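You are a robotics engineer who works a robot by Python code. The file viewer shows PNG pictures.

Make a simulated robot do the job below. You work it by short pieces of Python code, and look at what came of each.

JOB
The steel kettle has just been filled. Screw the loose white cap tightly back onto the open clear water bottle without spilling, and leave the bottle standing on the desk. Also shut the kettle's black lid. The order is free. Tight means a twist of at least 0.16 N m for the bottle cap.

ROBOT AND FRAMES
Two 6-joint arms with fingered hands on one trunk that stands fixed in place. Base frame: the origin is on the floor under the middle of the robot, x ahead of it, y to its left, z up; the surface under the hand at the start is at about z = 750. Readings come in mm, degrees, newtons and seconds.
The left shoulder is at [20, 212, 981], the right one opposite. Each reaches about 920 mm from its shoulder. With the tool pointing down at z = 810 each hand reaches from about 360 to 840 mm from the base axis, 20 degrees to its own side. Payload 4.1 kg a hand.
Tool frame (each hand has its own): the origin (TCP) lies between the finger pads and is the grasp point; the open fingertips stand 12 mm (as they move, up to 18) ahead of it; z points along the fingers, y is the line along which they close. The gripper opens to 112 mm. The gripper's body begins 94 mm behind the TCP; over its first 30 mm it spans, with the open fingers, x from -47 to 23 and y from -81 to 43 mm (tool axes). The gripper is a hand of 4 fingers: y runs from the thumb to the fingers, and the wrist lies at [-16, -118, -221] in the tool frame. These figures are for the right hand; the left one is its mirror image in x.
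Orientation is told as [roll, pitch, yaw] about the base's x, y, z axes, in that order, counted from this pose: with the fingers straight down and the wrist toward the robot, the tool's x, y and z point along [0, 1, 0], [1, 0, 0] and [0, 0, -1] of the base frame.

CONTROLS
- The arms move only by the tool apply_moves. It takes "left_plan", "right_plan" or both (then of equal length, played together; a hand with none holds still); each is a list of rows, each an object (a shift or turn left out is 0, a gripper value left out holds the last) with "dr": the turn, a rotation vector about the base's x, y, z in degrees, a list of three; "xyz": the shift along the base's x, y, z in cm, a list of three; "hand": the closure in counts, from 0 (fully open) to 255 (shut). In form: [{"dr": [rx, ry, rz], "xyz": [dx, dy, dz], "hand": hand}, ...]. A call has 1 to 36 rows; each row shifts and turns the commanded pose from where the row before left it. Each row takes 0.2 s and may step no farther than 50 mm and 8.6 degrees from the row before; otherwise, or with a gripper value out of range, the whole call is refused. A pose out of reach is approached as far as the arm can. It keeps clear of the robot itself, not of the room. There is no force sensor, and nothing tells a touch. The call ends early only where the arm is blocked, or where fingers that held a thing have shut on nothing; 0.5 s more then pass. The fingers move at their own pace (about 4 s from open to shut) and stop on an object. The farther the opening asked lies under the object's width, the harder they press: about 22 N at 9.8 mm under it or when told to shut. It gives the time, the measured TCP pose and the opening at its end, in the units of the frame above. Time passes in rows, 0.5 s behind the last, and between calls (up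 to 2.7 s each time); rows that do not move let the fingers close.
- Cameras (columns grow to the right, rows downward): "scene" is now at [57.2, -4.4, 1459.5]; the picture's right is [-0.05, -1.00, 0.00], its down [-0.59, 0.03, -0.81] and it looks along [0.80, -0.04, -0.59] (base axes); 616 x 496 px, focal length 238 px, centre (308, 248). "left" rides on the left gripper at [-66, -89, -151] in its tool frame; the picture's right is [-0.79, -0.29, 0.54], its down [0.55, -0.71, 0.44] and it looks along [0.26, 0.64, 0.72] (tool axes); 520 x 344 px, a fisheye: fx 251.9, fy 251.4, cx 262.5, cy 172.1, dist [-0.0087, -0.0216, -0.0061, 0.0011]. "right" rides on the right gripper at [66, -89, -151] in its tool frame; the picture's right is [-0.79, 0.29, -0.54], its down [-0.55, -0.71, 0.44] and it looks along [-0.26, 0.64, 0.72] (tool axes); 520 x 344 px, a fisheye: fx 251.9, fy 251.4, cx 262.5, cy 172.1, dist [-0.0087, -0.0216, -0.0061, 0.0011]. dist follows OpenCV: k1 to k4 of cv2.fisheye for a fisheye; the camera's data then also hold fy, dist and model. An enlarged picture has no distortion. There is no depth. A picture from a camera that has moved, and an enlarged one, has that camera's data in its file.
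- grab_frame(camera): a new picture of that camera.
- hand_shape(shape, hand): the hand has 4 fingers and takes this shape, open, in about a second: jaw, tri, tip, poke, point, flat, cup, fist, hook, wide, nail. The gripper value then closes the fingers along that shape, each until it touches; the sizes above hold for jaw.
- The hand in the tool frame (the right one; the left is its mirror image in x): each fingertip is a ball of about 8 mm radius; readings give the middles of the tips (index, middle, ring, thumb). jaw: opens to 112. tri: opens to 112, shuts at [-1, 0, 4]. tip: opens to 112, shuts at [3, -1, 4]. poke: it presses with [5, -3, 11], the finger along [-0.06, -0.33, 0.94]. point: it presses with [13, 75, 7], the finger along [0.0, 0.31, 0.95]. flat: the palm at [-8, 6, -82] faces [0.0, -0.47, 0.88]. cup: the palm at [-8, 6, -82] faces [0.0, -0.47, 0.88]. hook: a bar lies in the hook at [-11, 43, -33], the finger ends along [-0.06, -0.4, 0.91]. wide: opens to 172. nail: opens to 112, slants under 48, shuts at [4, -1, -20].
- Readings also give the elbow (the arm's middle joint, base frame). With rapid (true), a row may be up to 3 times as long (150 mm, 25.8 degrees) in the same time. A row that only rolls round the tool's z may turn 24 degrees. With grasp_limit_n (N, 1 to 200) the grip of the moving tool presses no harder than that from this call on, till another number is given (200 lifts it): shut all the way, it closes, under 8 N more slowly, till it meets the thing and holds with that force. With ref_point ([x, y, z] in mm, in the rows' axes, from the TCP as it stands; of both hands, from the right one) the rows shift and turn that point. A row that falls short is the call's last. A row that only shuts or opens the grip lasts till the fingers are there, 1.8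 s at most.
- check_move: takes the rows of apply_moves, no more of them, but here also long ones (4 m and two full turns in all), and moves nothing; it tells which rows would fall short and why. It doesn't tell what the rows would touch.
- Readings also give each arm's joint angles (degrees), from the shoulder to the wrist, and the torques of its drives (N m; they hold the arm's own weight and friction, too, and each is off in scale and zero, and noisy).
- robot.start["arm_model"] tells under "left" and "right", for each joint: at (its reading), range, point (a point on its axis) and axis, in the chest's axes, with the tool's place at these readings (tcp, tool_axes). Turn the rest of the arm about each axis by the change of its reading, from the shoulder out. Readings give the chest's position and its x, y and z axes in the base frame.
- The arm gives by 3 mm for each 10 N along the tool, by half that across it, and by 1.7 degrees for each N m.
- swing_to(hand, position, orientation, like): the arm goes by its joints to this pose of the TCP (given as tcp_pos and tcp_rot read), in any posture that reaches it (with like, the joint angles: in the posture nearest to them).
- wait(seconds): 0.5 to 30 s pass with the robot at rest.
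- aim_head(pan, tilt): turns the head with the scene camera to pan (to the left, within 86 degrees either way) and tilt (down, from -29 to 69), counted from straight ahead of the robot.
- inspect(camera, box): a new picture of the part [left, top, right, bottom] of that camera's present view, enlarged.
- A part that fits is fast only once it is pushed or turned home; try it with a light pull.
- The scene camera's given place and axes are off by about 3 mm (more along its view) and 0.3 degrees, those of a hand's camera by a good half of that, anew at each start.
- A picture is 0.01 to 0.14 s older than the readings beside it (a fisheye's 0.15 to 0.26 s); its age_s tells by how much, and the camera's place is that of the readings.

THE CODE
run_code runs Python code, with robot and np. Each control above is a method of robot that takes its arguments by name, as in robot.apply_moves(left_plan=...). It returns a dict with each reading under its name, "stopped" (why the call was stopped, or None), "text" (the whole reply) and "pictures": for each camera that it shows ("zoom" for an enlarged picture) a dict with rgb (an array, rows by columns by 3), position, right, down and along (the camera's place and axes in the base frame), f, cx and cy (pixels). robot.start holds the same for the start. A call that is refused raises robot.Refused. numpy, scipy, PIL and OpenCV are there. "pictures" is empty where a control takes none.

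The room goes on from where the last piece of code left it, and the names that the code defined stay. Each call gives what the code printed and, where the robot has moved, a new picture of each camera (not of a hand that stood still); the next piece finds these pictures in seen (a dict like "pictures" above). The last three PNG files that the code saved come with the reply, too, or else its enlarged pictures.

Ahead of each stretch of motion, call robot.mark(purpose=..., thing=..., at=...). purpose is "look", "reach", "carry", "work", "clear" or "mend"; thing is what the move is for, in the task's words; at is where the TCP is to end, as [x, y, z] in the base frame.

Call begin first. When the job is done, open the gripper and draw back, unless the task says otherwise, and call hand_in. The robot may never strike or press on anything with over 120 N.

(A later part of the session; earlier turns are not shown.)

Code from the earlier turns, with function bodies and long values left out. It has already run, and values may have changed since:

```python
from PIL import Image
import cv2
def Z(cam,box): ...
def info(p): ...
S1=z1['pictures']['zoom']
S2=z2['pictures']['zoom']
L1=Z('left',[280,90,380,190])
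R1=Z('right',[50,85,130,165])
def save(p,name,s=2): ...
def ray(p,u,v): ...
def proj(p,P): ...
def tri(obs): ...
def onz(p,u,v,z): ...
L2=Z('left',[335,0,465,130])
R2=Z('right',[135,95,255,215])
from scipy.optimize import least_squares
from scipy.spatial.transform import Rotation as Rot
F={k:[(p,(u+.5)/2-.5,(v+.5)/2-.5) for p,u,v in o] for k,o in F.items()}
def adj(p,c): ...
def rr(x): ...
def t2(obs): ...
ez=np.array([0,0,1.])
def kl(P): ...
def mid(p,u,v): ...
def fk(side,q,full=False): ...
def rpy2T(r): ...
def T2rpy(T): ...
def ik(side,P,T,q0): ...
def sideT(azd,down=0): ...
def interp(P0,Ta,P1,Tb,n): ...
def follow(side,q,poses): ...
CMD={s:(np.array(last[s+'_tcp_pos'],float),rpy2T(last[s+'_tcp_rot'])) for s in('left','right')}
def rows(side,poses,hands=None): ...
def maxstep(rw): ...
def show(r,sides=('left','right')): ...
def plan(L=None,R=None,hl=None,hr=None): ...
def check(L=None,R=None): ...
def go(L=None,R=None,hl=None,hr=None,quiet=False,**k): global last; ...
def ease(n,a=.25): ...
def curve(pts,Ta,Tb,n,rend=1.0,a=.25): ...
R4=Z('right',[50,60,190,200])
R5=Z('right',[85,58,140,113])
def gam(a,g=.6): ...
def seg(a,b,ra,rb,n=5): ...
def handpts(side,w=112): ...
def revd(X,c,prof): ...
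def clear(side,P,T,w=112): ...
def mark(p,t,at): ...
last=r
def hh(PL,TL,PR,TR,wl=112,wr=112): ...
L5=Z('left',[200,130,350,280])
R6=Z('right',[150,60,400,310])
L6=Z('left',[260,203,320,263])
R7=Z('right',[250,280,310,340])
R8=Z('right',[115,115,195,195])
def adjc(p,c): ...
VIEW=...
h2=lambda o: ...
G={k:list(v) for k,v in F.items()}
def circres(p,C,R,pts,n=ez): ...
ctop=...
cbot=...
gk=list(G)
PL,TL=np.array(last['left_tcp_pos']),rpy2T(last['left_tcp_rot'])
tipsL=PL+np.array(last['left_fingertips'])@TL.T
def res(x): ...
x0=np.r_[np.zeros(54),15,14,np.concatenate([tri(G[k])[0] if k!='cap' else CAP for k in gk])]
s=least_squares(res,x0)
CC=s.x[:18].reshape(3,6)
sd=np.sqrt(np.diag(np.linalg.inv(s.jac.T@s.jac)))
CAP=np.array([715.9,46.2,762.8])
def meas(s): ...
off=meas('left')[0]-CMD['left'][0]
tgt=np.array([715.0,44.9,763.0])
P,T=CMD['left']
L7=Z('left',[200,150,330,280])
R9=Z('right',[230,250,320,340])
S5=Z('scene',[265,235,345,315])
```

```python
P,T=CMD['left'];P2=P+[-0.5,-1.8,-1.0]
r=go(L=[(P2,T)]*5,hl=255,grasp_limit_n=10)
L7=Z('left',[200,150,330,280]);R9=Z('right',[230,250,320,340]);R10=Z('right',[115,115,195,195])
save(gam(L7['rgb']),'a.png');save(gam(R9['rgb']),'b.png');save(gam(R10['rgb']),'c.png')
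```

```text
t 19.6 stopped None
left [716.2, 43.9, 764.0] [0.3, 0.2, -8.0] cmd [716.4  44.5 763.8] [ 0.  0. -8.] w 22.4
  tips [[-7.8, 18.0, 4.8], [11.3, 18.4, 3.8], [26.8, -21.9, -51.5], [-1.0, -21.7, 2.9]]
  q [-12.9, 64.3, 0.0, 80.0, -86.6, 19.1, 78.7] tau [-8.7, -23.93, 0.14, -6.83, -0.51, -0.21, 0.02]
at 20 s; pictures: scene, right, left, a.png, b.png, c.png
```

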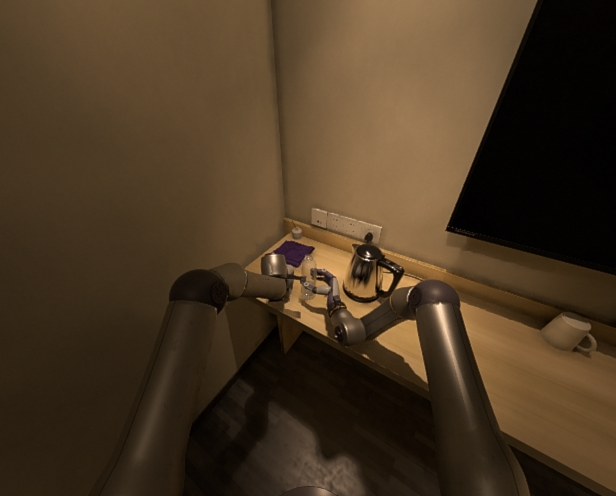

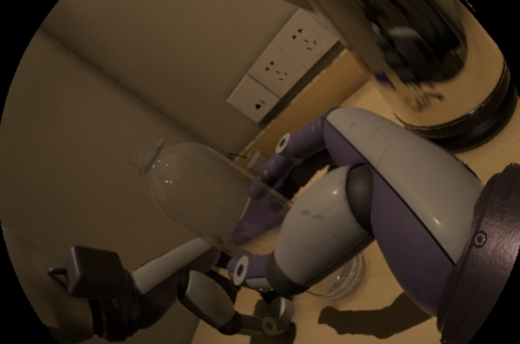

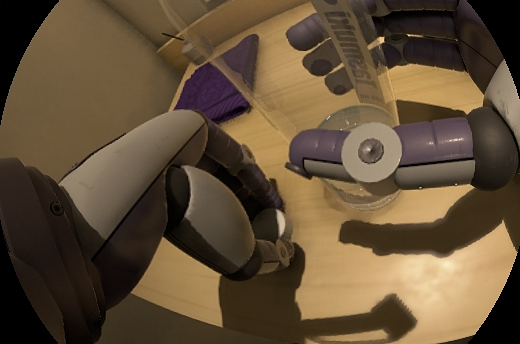

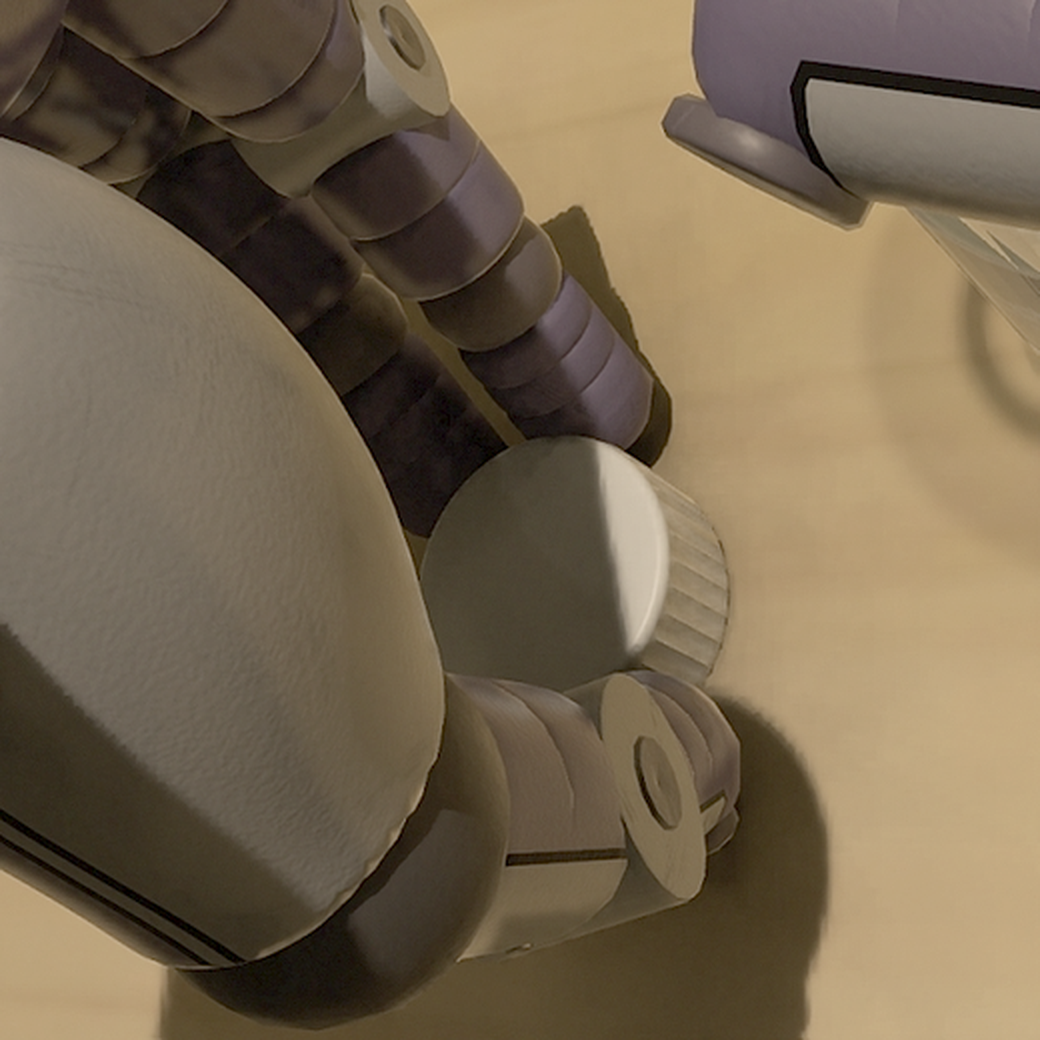

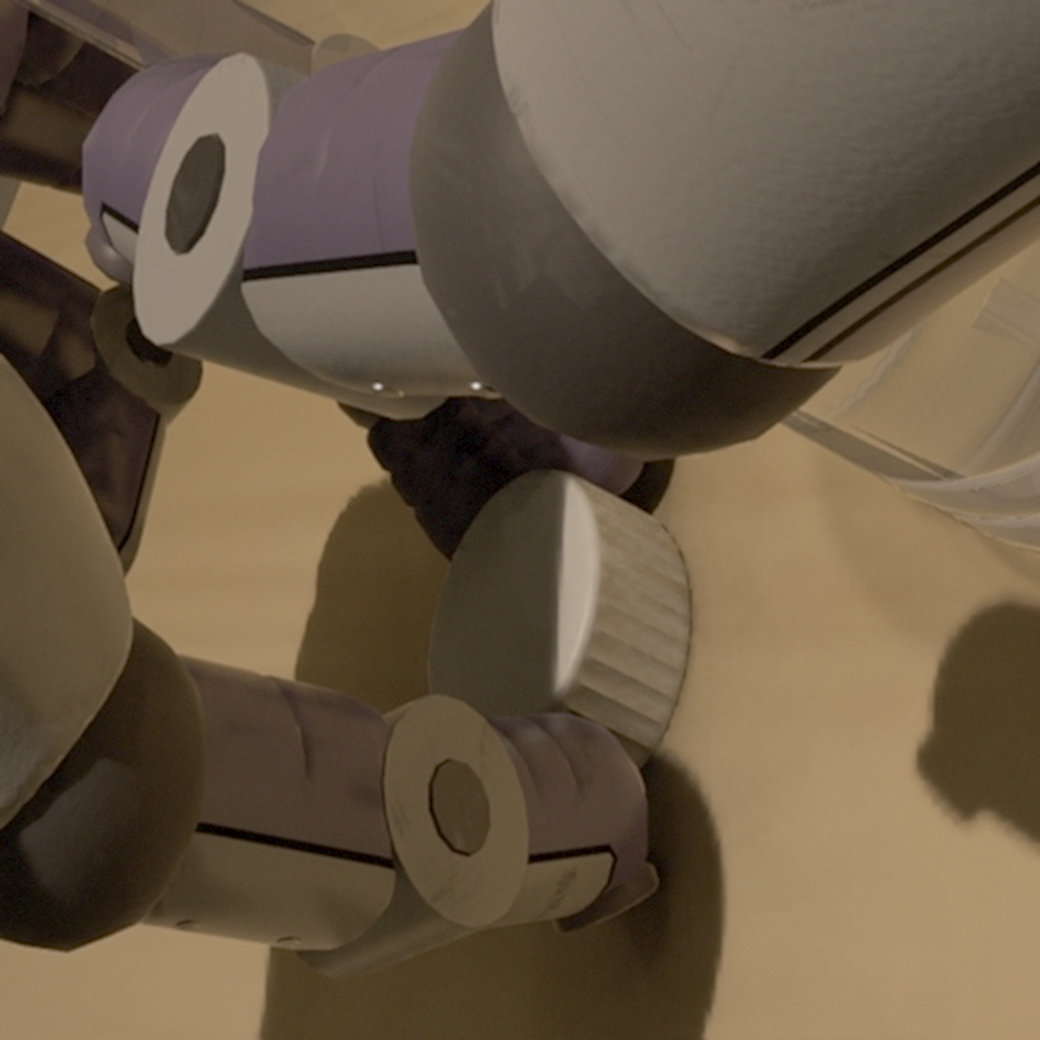

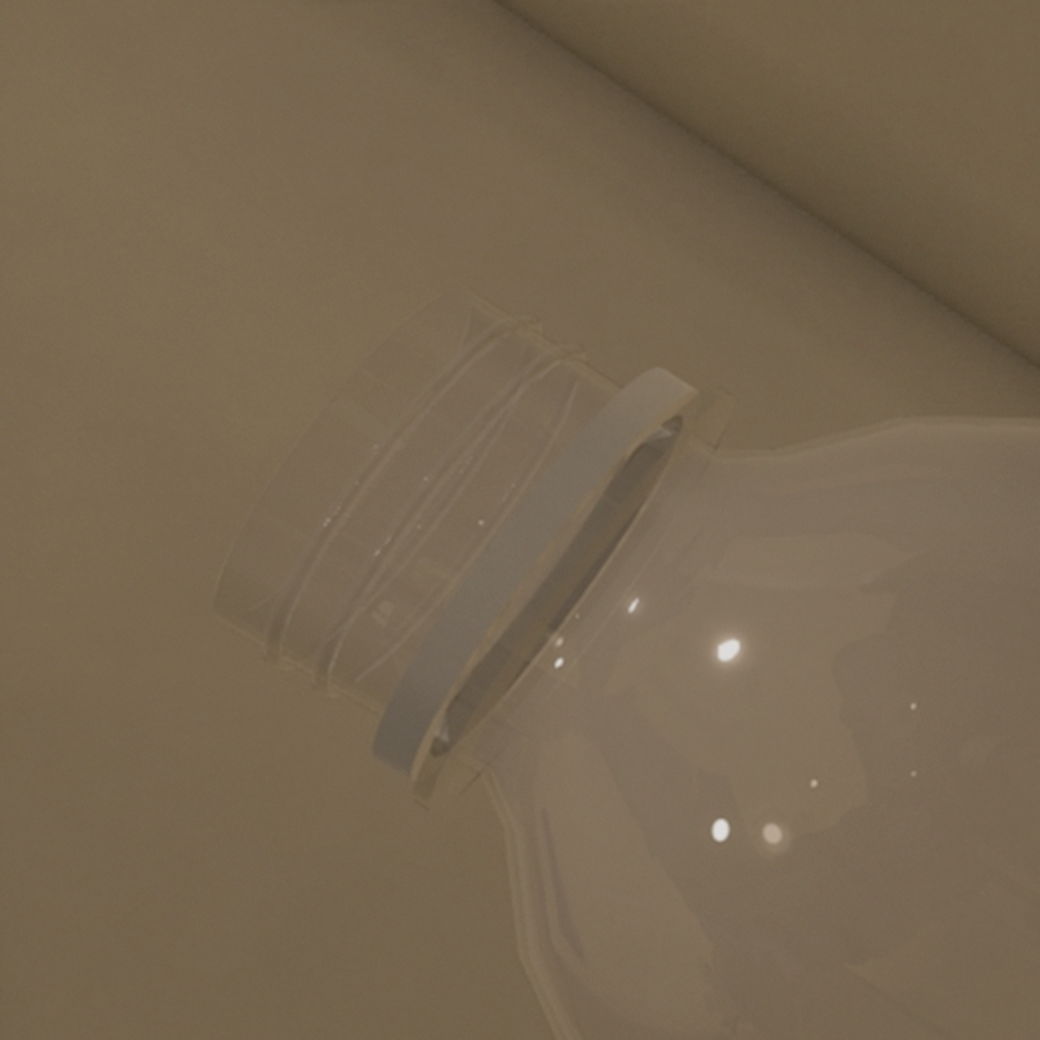

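```python
S6=Z('scene',[290,242,330,274]);save(S6,'a.png')
S7=Z('scene',[265,235,345,315]);save(S7,'b.png')
show(last,['right'])
print((proj(adjc(S6,CC[2]),[698.3,-36.2,937.4])*2+.5).round(1))
```

```text
t 19.6 stopped None
right [699.1, -35.8, 847.9] [90.3, 0.0, -36.2] cmd [699.6 -33.9 850. ] [ 90.   0. -36.] w 46.0
  tips [[9.5, 29.1, 3.2], [-10.4, 29.0, 4.5], [-30.8, 31.8, 0.3], [-0.3, -35.1, 3.7]]
  q [5.8, 68.5, 0.0, 95.3, 156.8, 69.5, -102.7] tau [-5.65, -19.79, 0.03, -2.9, -0.04, 1.67, -0.01]
[[583.7 486.8]]
at 20 s; pictures: a.png, b.png
```

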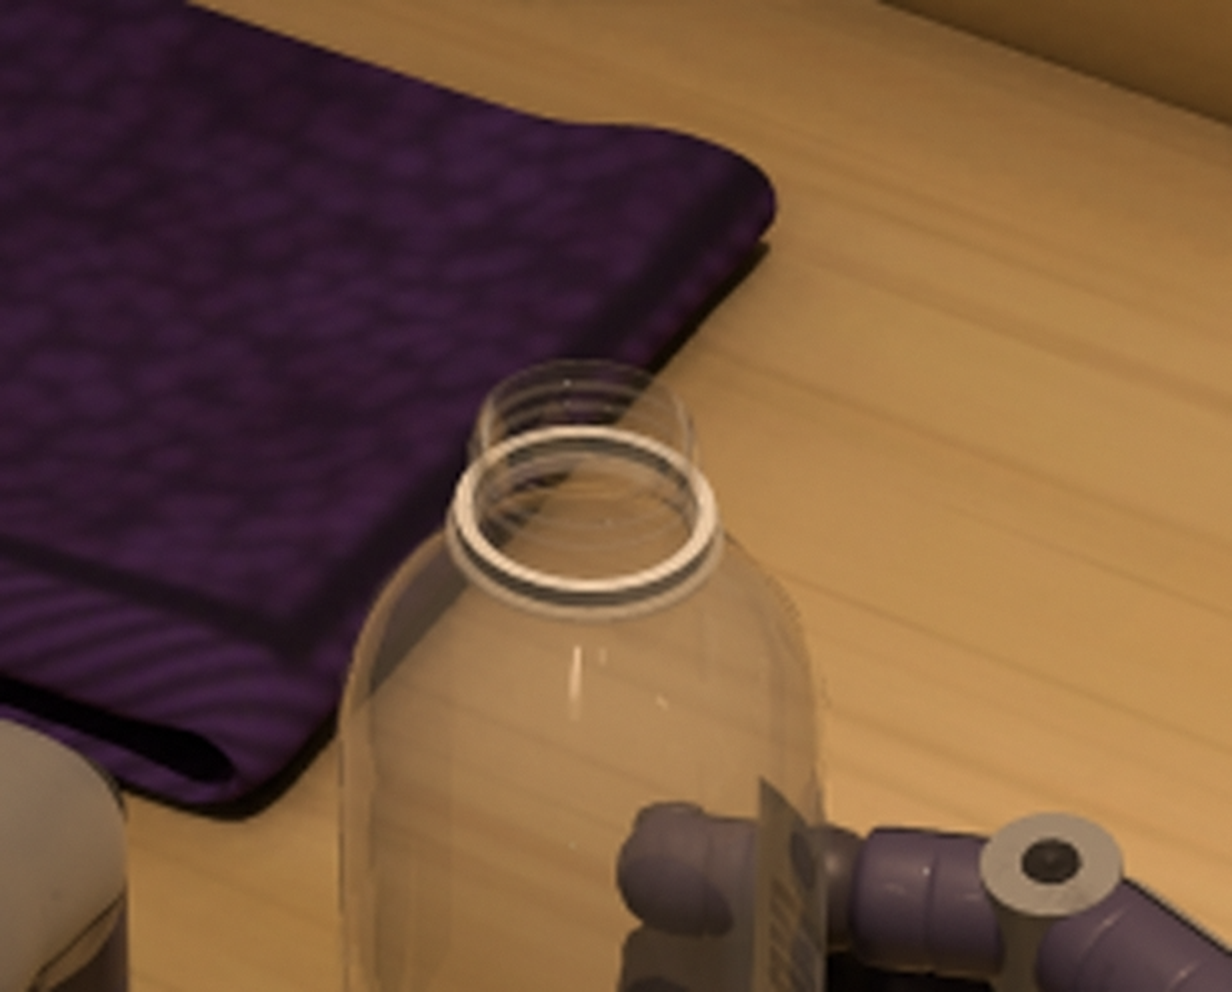

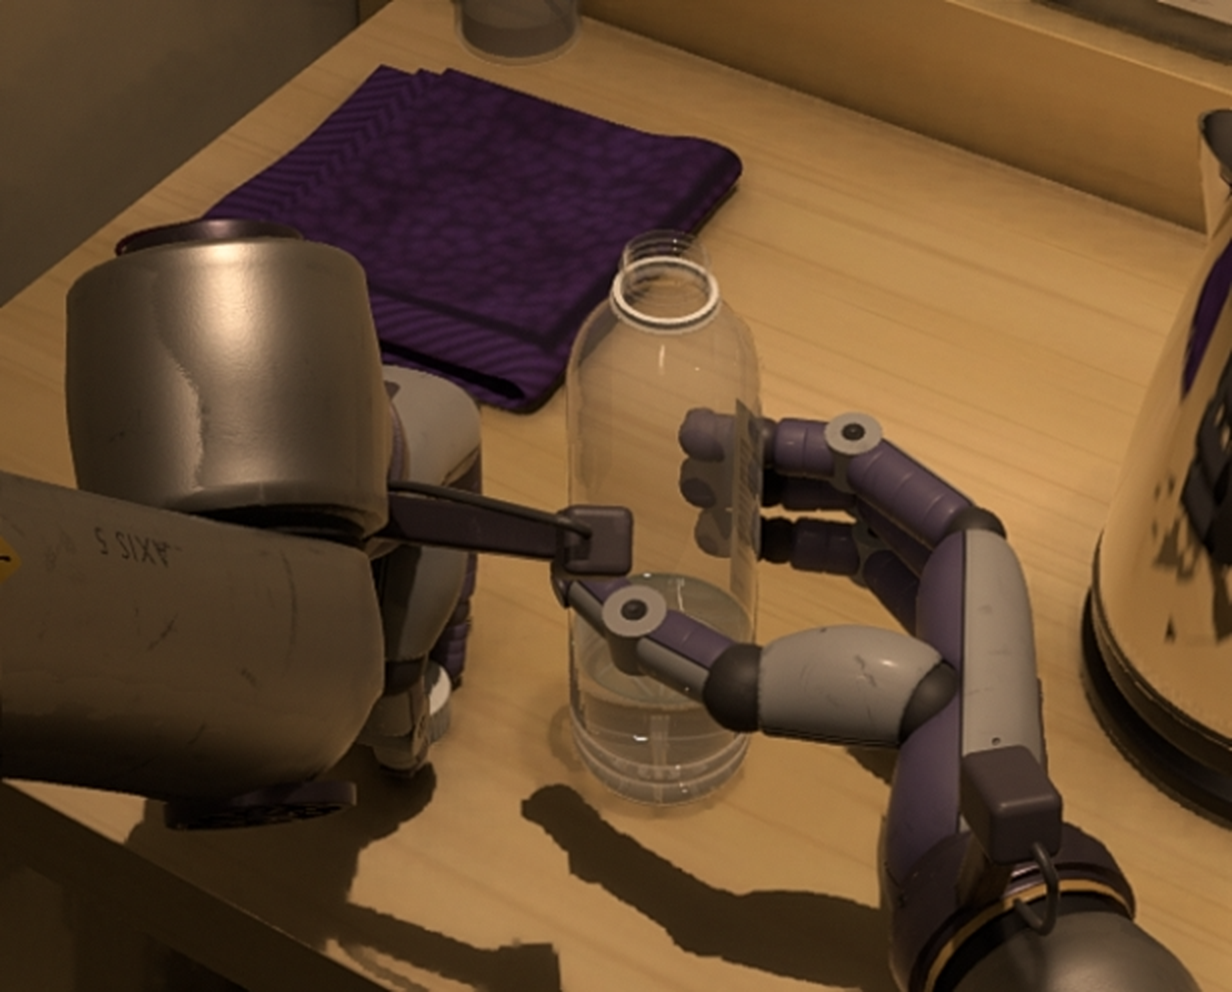

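```python
aL=lambda p:adjc(p,CC[0]);aR=lambda p:adjc(p,CC[1]);aS=lambda p:adjc(p,CC[2])
print('before',t2([(aS(S1),667,404),(aR(R8),552,530)]))
RING,e=t2([(aS(S6),586,508),(aR(R10),515,558)]);print(RING,e)
RING,e=t2([(aS(S7),665,290.5),(aR(R10),515,558)]);print(RING,e)
print('mouth',t2([(aS(S7),664,257),(aR(R10),339,449)]))
BO=RING[:2].copy()
P,T=CMD['left'];Th=rpy2T([0,0,26]);Ph=np.r_[BO,978]-Th@[1.5,-1.5,0]
pD=curve([P,P+[0,5,140],P+[0,5,290],Ph+[0,15,55],Ph],T,T,14,a=.25)
ee=np.r_[0,0,0,0,ease(9),1];pD=[(p,rpy2T([0,0,-8+34*e])) for (p,_),e in zip(pD,ee)]
for (q,e),a in zip(follow('left',last['left_joint angles'],pD),pD):print(a[0].round(0),q.round(0),round(e,1),clear('left',*a,30),hh(*a,*CMD['right'],30,57))
check(L=pD)
```

```text
before (array([698.5, -36.3, 937.6]), [0.4, 0.4])
[693.5 -35.9 938. ] [0.4, 0.4]
[693.6 -35.7 937.9] [0.2, 0.2]
mouth (array([694.1, -35.4, 949.5]), [0.2, 0.2])
[716.  45. 768.] [-13.  64.   0.  80. -85.  19.  77.] 0.0 {'kettle': 185, 'handle': 244, 'bottle': 26, 'desk': 5} 32
[716.  45. 781.] [-14.  63.   0.  79. -81.  20.  73.] 0.0 {'kettle': 187, 'handle': 244, 'bottle': 26, 'desk': 18} 34
[716.  46. 803.] [-15.  61.   0.  79. -73.  21.  67.] 0.0 {'kettle': 192, 'handle': 247, 'bottle': 28, 'desk': 40} 37
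[716.  46. 833.] [-17.  59.   0.  77. -64.  24.  58.] 0.0 {'kettle': 198, 'handle': 252, 'bottle': 37, 'desk': 70} 43
[716.  46. 864.] [-19.  57.   0.  74. -57.  28.  52.] 0.0 {'kettle': 205, 'handle': 258, 'bottle': 42, 'desk': 101} 48
[715.  44. 894.] [-21.  56.   0.  71. -54.  33.  52.] 0.0 {'kettle': 211, 'handle': 262, 'bottle': 42, 'desk': 131} 58
[715.  42. 924.] [-23.  56.   0.  67. -52.  39.  54.] 0.0 {'kettle': 217, 'handle': 265, 'bottle': 43, 'desk': 161} 75
[713.  37. 954.] [-25.  56.   0.  62. -51.  47.  56.] 0.0 {'kettle': 219, 'handle': 270, 'bottle': 48, 'desk': 191} 97
[711.  28. 983.] [-28.  57.   0.  54. -49.  55.  57.] 0.0 {'kettle': 218, 'handle': 275, 'bottle': 47, 'desk': 220} 120
[ 706.   12. 1008.] [-31.  61.   0.  43. -48.  64.  58.] 0.0 {'kettle': 210, 'handle': 276, 'bottle': 55, 'desk': 245} 136
[ 699.  -15. 1010.] [-34.  70.   0.  26. -48.  74.  58.] 0.0 {'kettle': 186, 'handle': 251, 'bottle': 50, 'desk': 247} 130
[696. -30. 994.] [-35.  73.   0.  22. -49.  77.  62.] 0.7 {'kettle': 167, 'handle': 231, 'bottle': 34, 'desk': 231} 113
[696. -35. 982.] [-35.  75.   0.  22. -49.  77.  64.] 0.2 {'kettle': 158, 'handle': 220, 'bottle': 23, 'desk': 219} 101
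[696. -36. 978.] [-35.  73.   0.  28. -50.  75.  66.] 0.0 {'kettle': 156, 'handle': 216, 'bottle': 19, 'desk': 215} 96
{'left_plan': (14, (np.float64(30.4), np.float64(5.0)))}
every row is in reach
left fingertips at the last pose, as now bent (base frame): [[713.0, -37.0, 972.0], [706.0, -19.0, 973.0], [663.0, -22.0, 1029.0], [675.0, -48.0, 975.0]]
at 20 s; pictures: scene
```

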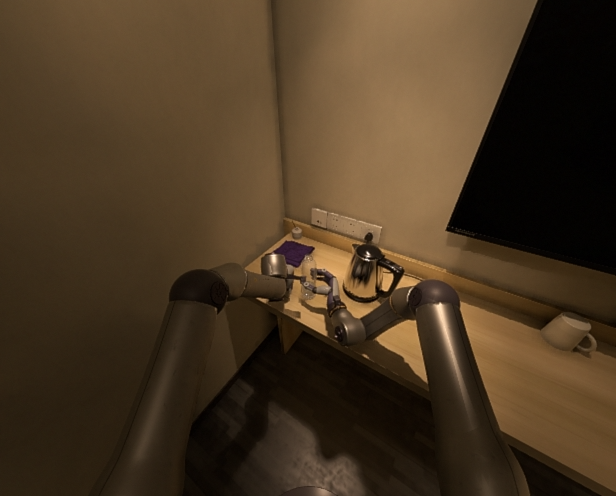

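```python
P,T=CMD['left'];Th=rpy2T([0,0,25]);Ph=np.r_[BO,974]-Th@[1.5,-1.5,0]
pD=curve([P,P+[0,5,140],P+[-5,0,265],Ph+[0,22,35],Ph],T,T,13,a=.25)
ee=np.r_[0,0,0,ease(10)];pD=[(p,rpy2T([0,0,-8+33*e])) for (p,_),e in zip(pD,ee)]
print([ (clear('left',*a,30)['bottle'],round(q[3])) for (q,e),a in zip(follow('left',last['left_joint angles'],pD),pD)])
mark("carry","white cap",Ph)
r=go(L=pD)
L8=Z('left',[240,185,330,275]);R11=Z('right',[90,100,190,200]);S8=Z('scene',[290,234,330,266])
save(gam(L8['rgb']),'a.png');save(gam(R11['rgb']),'b.png');save(gam(S8['rgb']),'c.png')
```

```text
[(26, 80), (26, 79), (28, 79), (37, 77), (41, 74), (40, 71), (40, 67), (43, 62), (40, 55), (39, 46), (28, 40), (19, 36), (15, 34)]
t 22.7 stopped None
left [695.7, -38.6, 973.5] [0.2, 0.0, 24.7] cmd [695.6 -36.4 974. ] [ 0.  0. 25.] w 21.2
  tips [[-6.0, 16.7, 4.4], [11.8, 17.1, 4.1], [28.4, -23.6, -62.4], [-1.1, -23.2, 3.2]]
  q [-34.7, 70.6, 0.0, 33.3, -50.4, 72.0, 67.8] tau [-7.82, -25.21, 0.12, -7.48, -1.45, -0.4, 0.04]
at 23 s; pictures: scene, left, a.png, b.png, c.png
```

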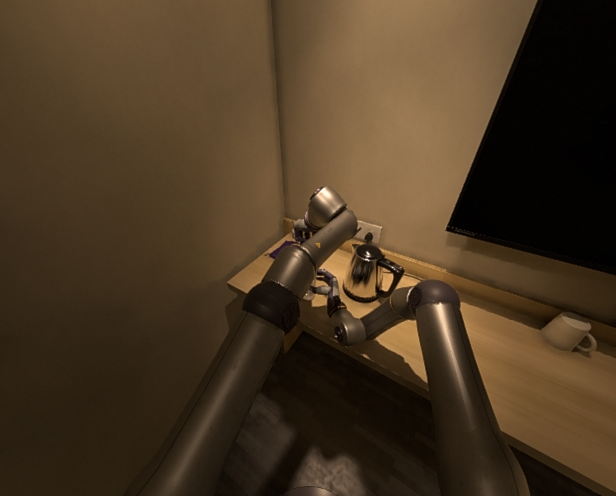

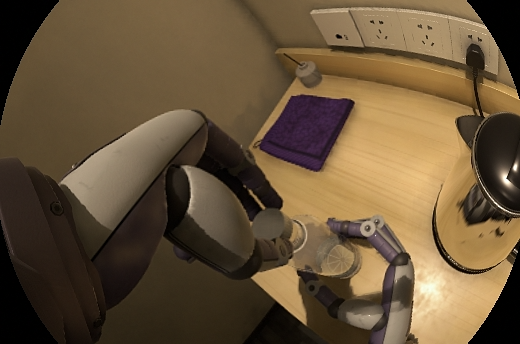

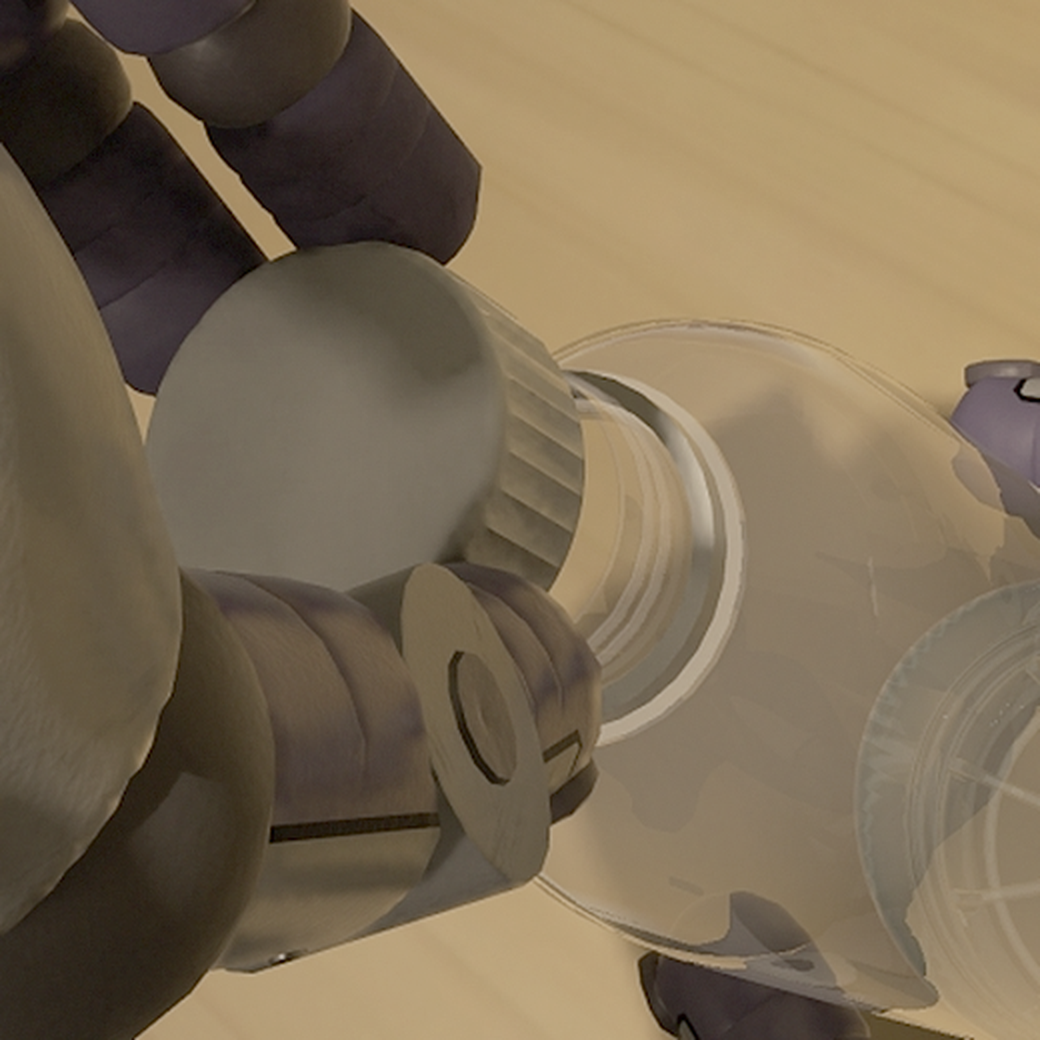

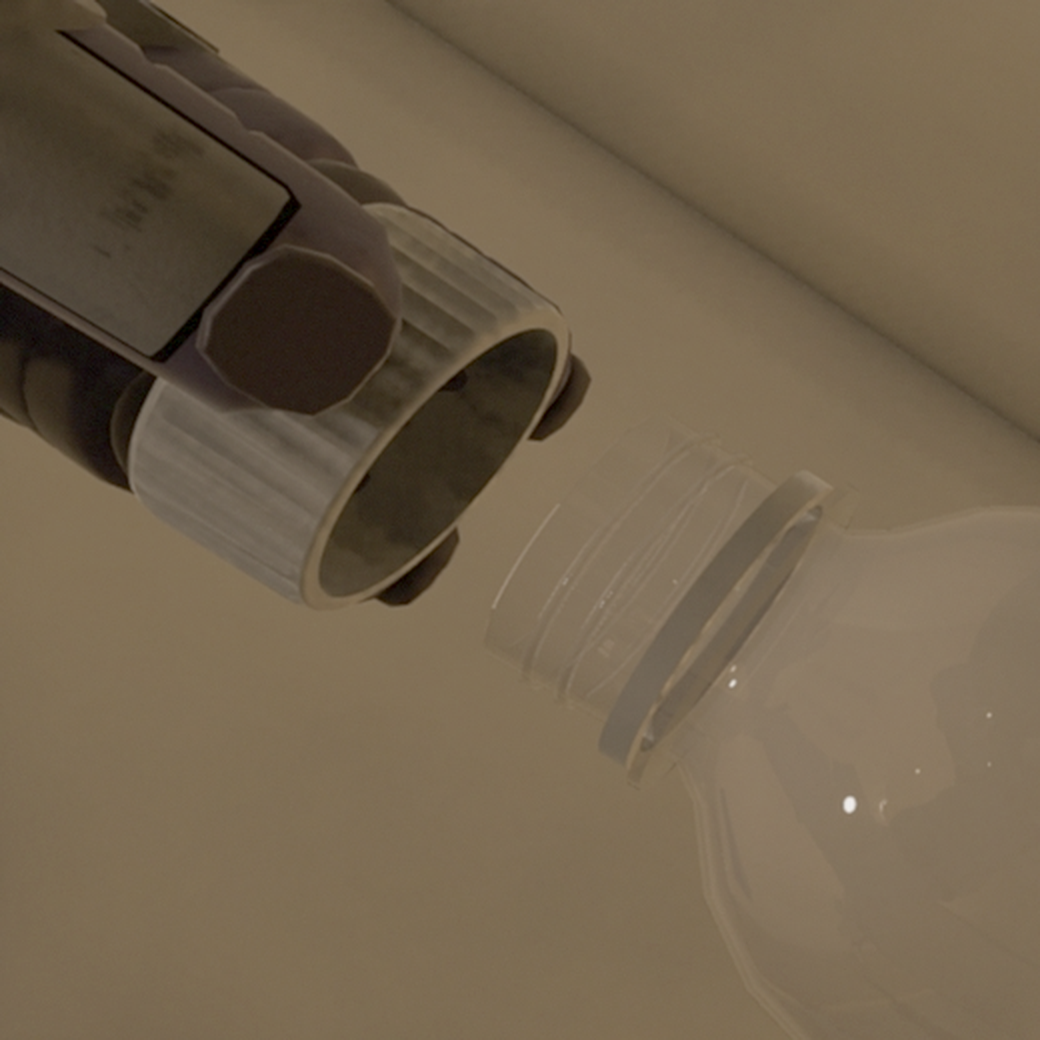

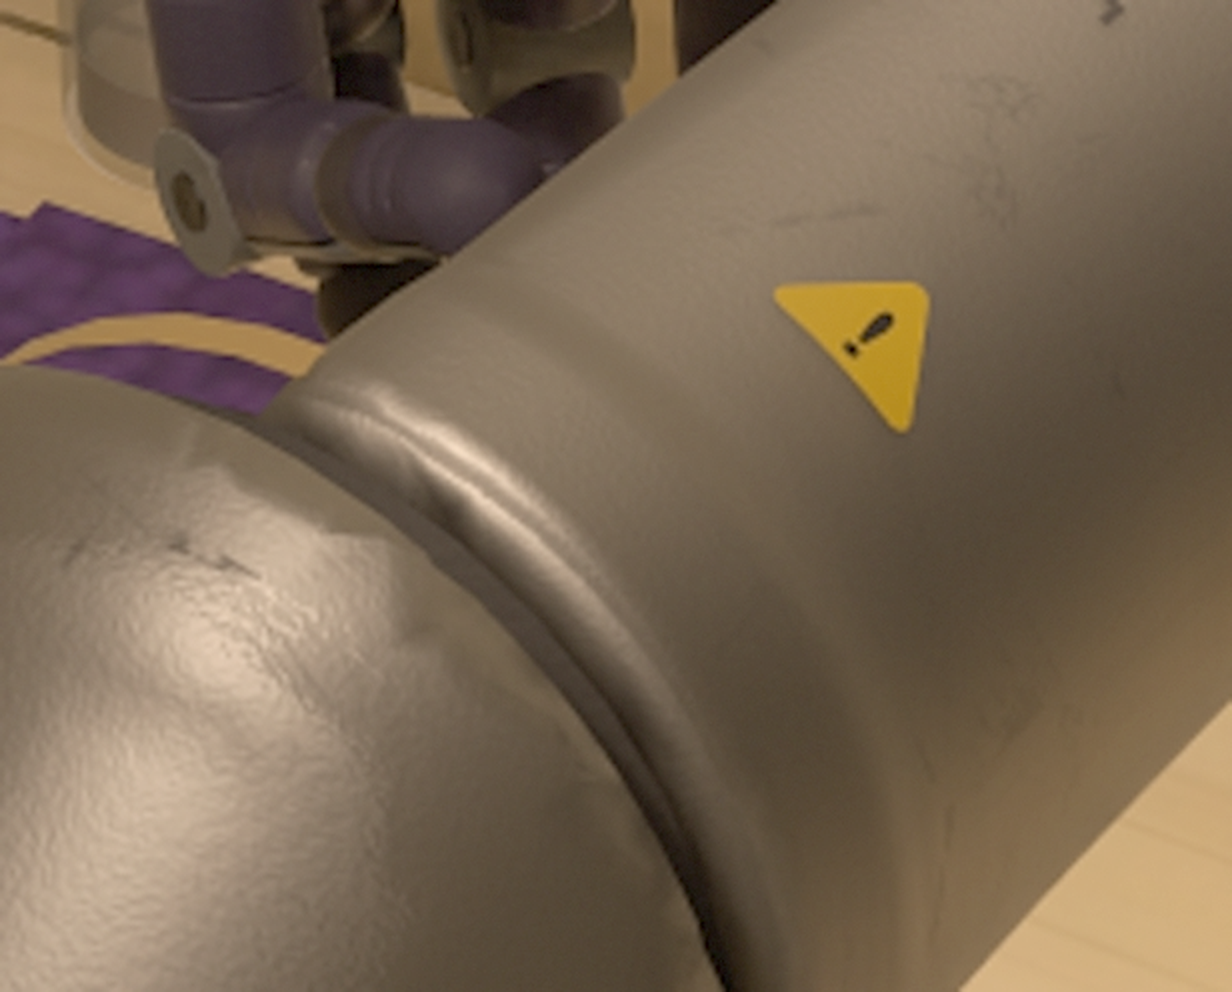

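```python
def nrm(a,b): n=np.array([np.tan(np.radians(a)),np.tan(np.radians(b)),1]);return n/np.linalg.norm(n)
def fitcyl(items,x0,R0,sR=.2,stilt=5):
    def f(x):
        n=nrm(x[3],x[4]);r=[]
        for p,h,dR,pts in items:r+=circres(p,x[:3]+h*n,x[5]+dR,pts,n)
        return np.r_[r,(x[5]-R0)/sR,x[3:5]/stilt]
    s=least_squares(f,np.r_[x0,0,0,R0]);sd=np.sqrt(np.diag(np.linalg.inv(s.jac.T@s.jac)))
    print(s.x.round(2),'sd',sd.round(2),'rms',np.sqrt(np.mean(s.fun**2)).round(2));return s.x
l8,r11=aL(L8),aR(R11)
cx=fitcyl([(l8,13.0,-.2,[(147,440),(165,370),(215,302),(290,253),(370,241),(440,264),(485,320),(507,400),(497,480),(465,540)]),
(l8,0,0,[(560,362),(580,415),(585,470),(577,530),(555,580)]),
(r11,0,0,[(300,590),(310,545),(345,478),(400,408),(470,345),(530,312),(560,313),(571,340),(560,385),(525,443),(460,522),(400,577),(350,604),(318,609)])],[693,-38,959],15.2)
rx=fitcyl([(l8,0,0,[(580,369),(630,385),(680,430),(712,500),(714,570),(695,635),(655,690),(605,723)]),
(l8,-2.7,0,[]),
(r11,0,0,[(598,746),(612,708),(645,650),(695,580),(750,517),(790,479),(805,470)])],[693,-36,938],15.4,sR=.5,stilt=1)
def overlay(p,circs,name):
    im=np.array(Image.fromarray(gam(p['rgb'])).resize((p['rgb'].shape[1]*2,p['rgb'].shape[0]*2),Image.LANCZOS))
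    for C,R,n,col in circs:
        a=np.cross(n,[1,0,0]);a/=np.linalg.norm(a);b=np.cross(n,a);t=np.linspace(0,2*np.pi,73)
        for u,v in proj(p,C+R*(np.outer(np.cos(t),a)+np.outer(np.sin(t),b)))*2+.5: cv2.circle(im,(int(round(u)),int(round(v))),1,col,-1)
    Image.fromarray(im).save(name)
n1,n2=nrm(*cx[3:5]),nrm(*rx[3:5])
cs=[(cx[:3],cx[5],n1,(255,0,0)),(cx[:3]+13*n1,cx[5]-.2,n1,(255,0,0)),(rx[:3],rx[5],n2,(0,255,0)),(rx[:3]+11.5*n2,12.4,n2,(0,255,255))]
overlay(l8,cs,'a.png');overlay(r11,cs,'b.png')
Pm,Tm=meas('left');print('cap bottom in tool',(Tm.T@(cx[:3]-Pm)).round(2),(Tm.T@n1).round(3))
```

```text
[692.67 -35.3  959.79   1.31  -2.04  15.19] sd [0.07 0.06 0.04 0.21 0.21 0.05] rms 0.89
[693.35 -36.25 938.06  -3.86  -1.08  14.74] sd [0.08 0.18 0.07 0.33 0.41 0.12] rms 1.43
cap bottom in tool [ 4.22 -1.37 13.73] [-0.038  0.006 -0.999]
at 23 s; pictures: a.png, b.png
```

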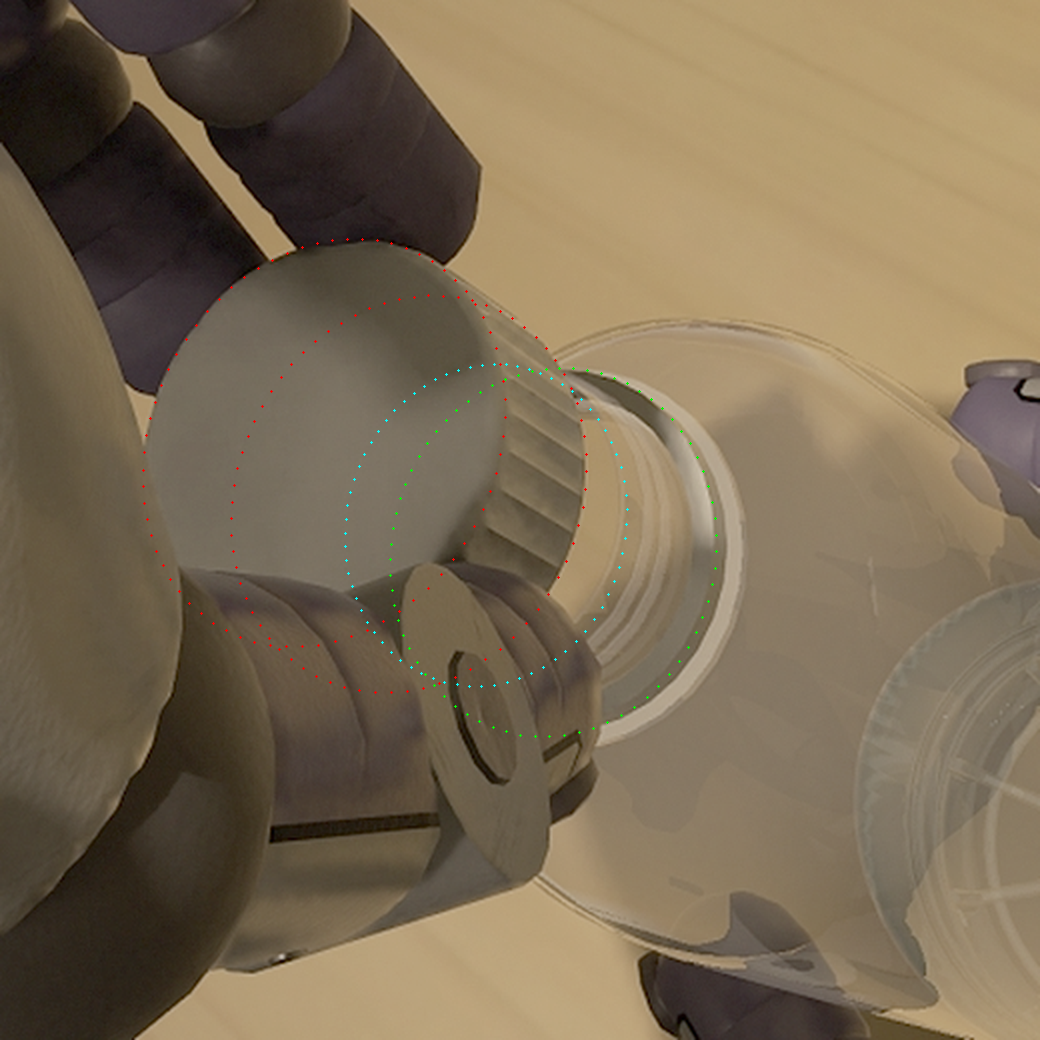

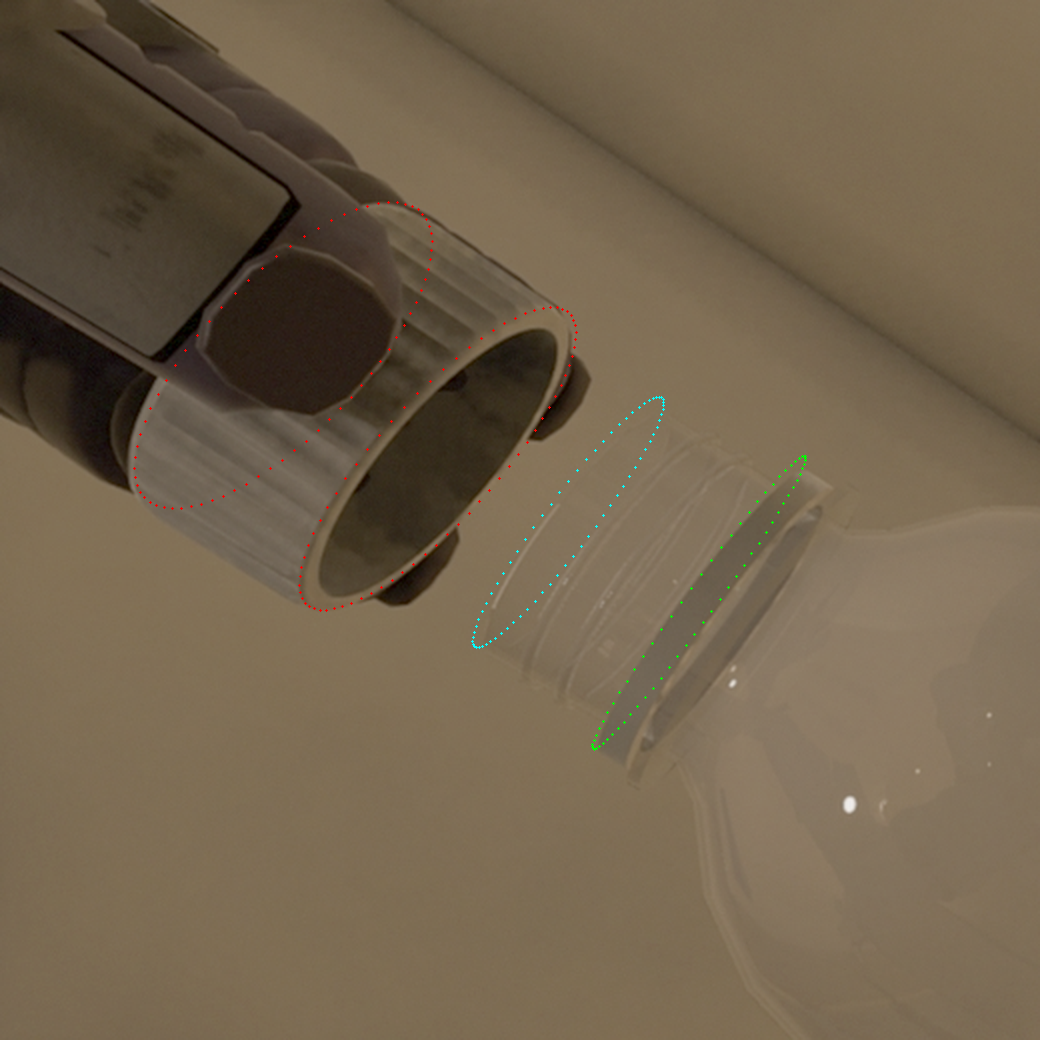

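```python
def lat(p,u,v,C):
    o,d=ray(p,u/2-.25,v/2-.25);w=np.r_[C[:2]-o[:2],0];D=np.linalg.norm(w);w/=D;X=o+d*D/(d@w);return round(float((X-np.r_[C[:2],0])@[-w[1],w[0],0]),2),round(X[2],2)
for k,uv in dict(ring=(701.5,608),mouth=(574,529),capbot=(438,459)).items():print(k,lat(r11,*uv,BO))
def fitxy(p,z,R,pts,x0,n=ez):
    s=least_squares(lambda x:circres(p,np.r_[x,z],R,pts,n),x0);return s.x.round(2),np.sqrt(np.mean(s.fun**2)).round(2)
ringL=[(580,369),(630,385),(680,430),(712,500),(714,570),(695,635),(655,690),(605,723)]
for R in(14.4,14.7,15):print('ring',R,fitxy(l8,937.9,R,ringL,BO))
print('ringR',np.linalg.norm(onz(aS(S6),455/2,508/2,937.9)-onz(aS(S6),717/2,508/2,937.9))/2)
print('captop',fitxy(l8,972.8,15,[(147,440),(165,370),(215,302),(290,253),(370,241),(440,264),(485,320),(507,400),(497,480),(465,540)],BO))
print('capbot',fitxy(l8,959.8,15.15,[(560,362),(580,415),(585,470),(577,530),(555,580)],BO))
L9=Z('left',[280,200,370,290]);save(gam(L9['rgb'],.8),'a.png')
```

```text
ring (0.17, np.float64(937.78))
mouth (0.15, np.float64(949.24))
capbot (1.09, np.float64(960.35))
ring 14.4 (array([693.25, -36.85]), np.float64(1.76))
ring 14.7 (array([693.22, -36.46]), np.float64(1.12))
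ring 15 (array([693.19, -36.07]), np.float64(0.69))
ringR 14.666714015075087
captop (array([692.92, -35.91]), np.float64(1.73))
capbot (array([692.91, -35.57]), np.float64(0.32))
at 23 s; pictures: a.png
```

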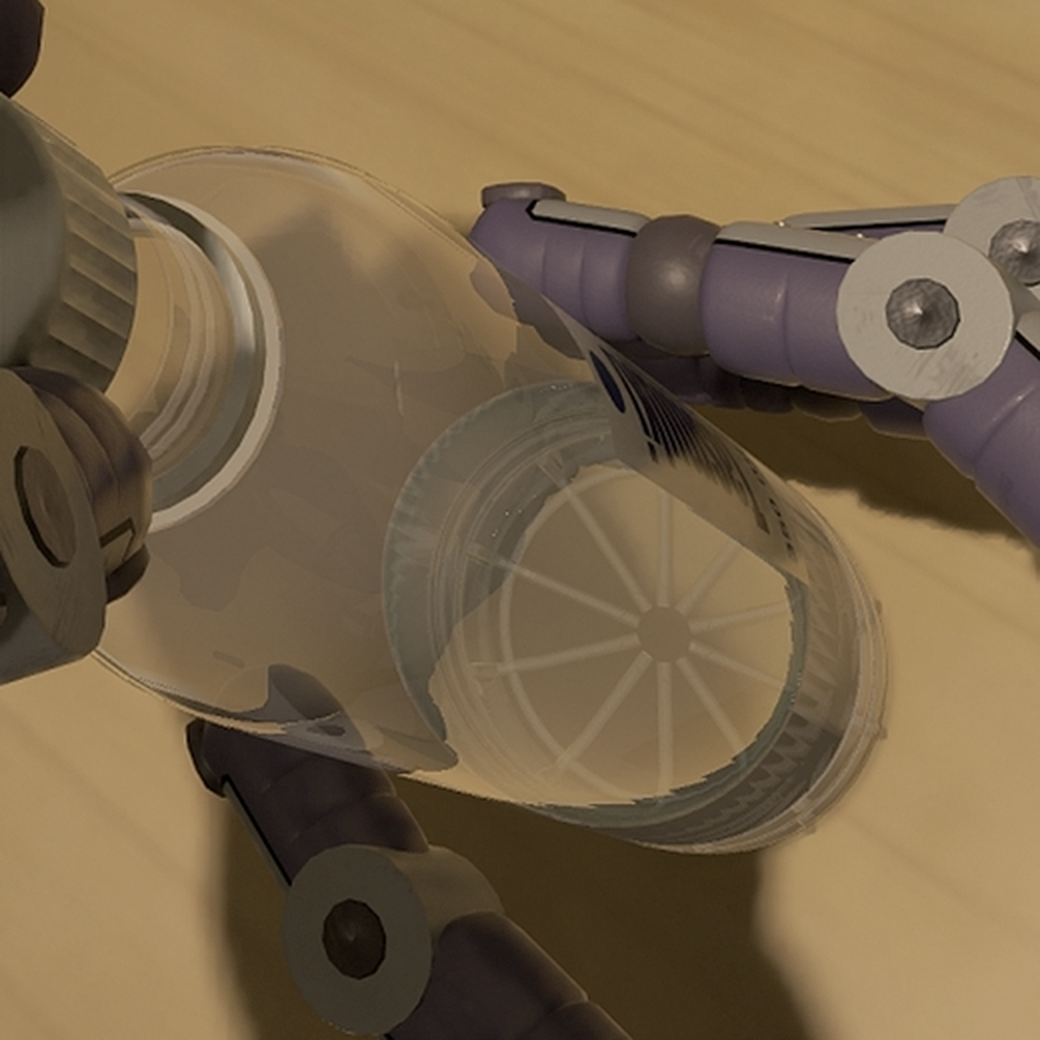

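```python
print('bottle bottom',onz(aL(L9),663/2,634/2,768.8))
cb=np.array([4.22,-1.37,13.73]);nt=np.array([-.030,.004,-1]);nt/=np.linalg.norm(nt)
def Tyaw(y):
    T=rpy2T([0,0,y]);n=T@nt;return Rot.from_rotvec(np.cross(n,ez)).as_matrix()@T
AX=np.array([693.2,-36.0])
def capnow():
    P,T=meas('left');return (P+T@cb).round(1)
P,T=CMD['left'];c0=P+T@cb;off=capnow()-c0;print(off)
T2=Tyaw(25);c1=np.r_[AX,949.0]-off
ps=[(c-t@cb,t) for c,t in curve([c0,c1+[0,0,5],c1],T,T2,3,a=.4)]
mark("carry","white cap",ps[-1][0]-[0,0,7])
r=go(L=ps);print(capnow())
def look():
    global Lz,Rz
    Lz=Z('left',[240,185,330,275]);Rz=Z('right',[100,105,190,195])
    save(gam(Lz['rgb']),'a.png');save(gam(Rz['rgb']),'b.png')
look()
```

```text
bottle bottom [694.5 -37.  768.8]
[ 0.13170166 -2.12009755 -0.47      ]
t 23.8 stopped None
left [695.2, -35.4, 963.0] [-1.5, -0.1, 24.8] cmd [695.9 -36.8 963.3] [-1.7 -0.2 25. ] w 22.3
  tips [[-6.0, 16.7, 4.4], [11.4, 18.1, 3.8], [28.4, -23.6, -62.4], [0.4, -21.8, 2.7]]
  q [-34.1, 66.4, 0.0, 44.6, -52.3, 65.7, 74.3] tau [-7.83, -24.07, 0.14, -7.94, -1.3, -0.37, -0.02]
[692.4 -32.5 949.2]
at 24 s; pictures: scene, left, a.png, b.png
```

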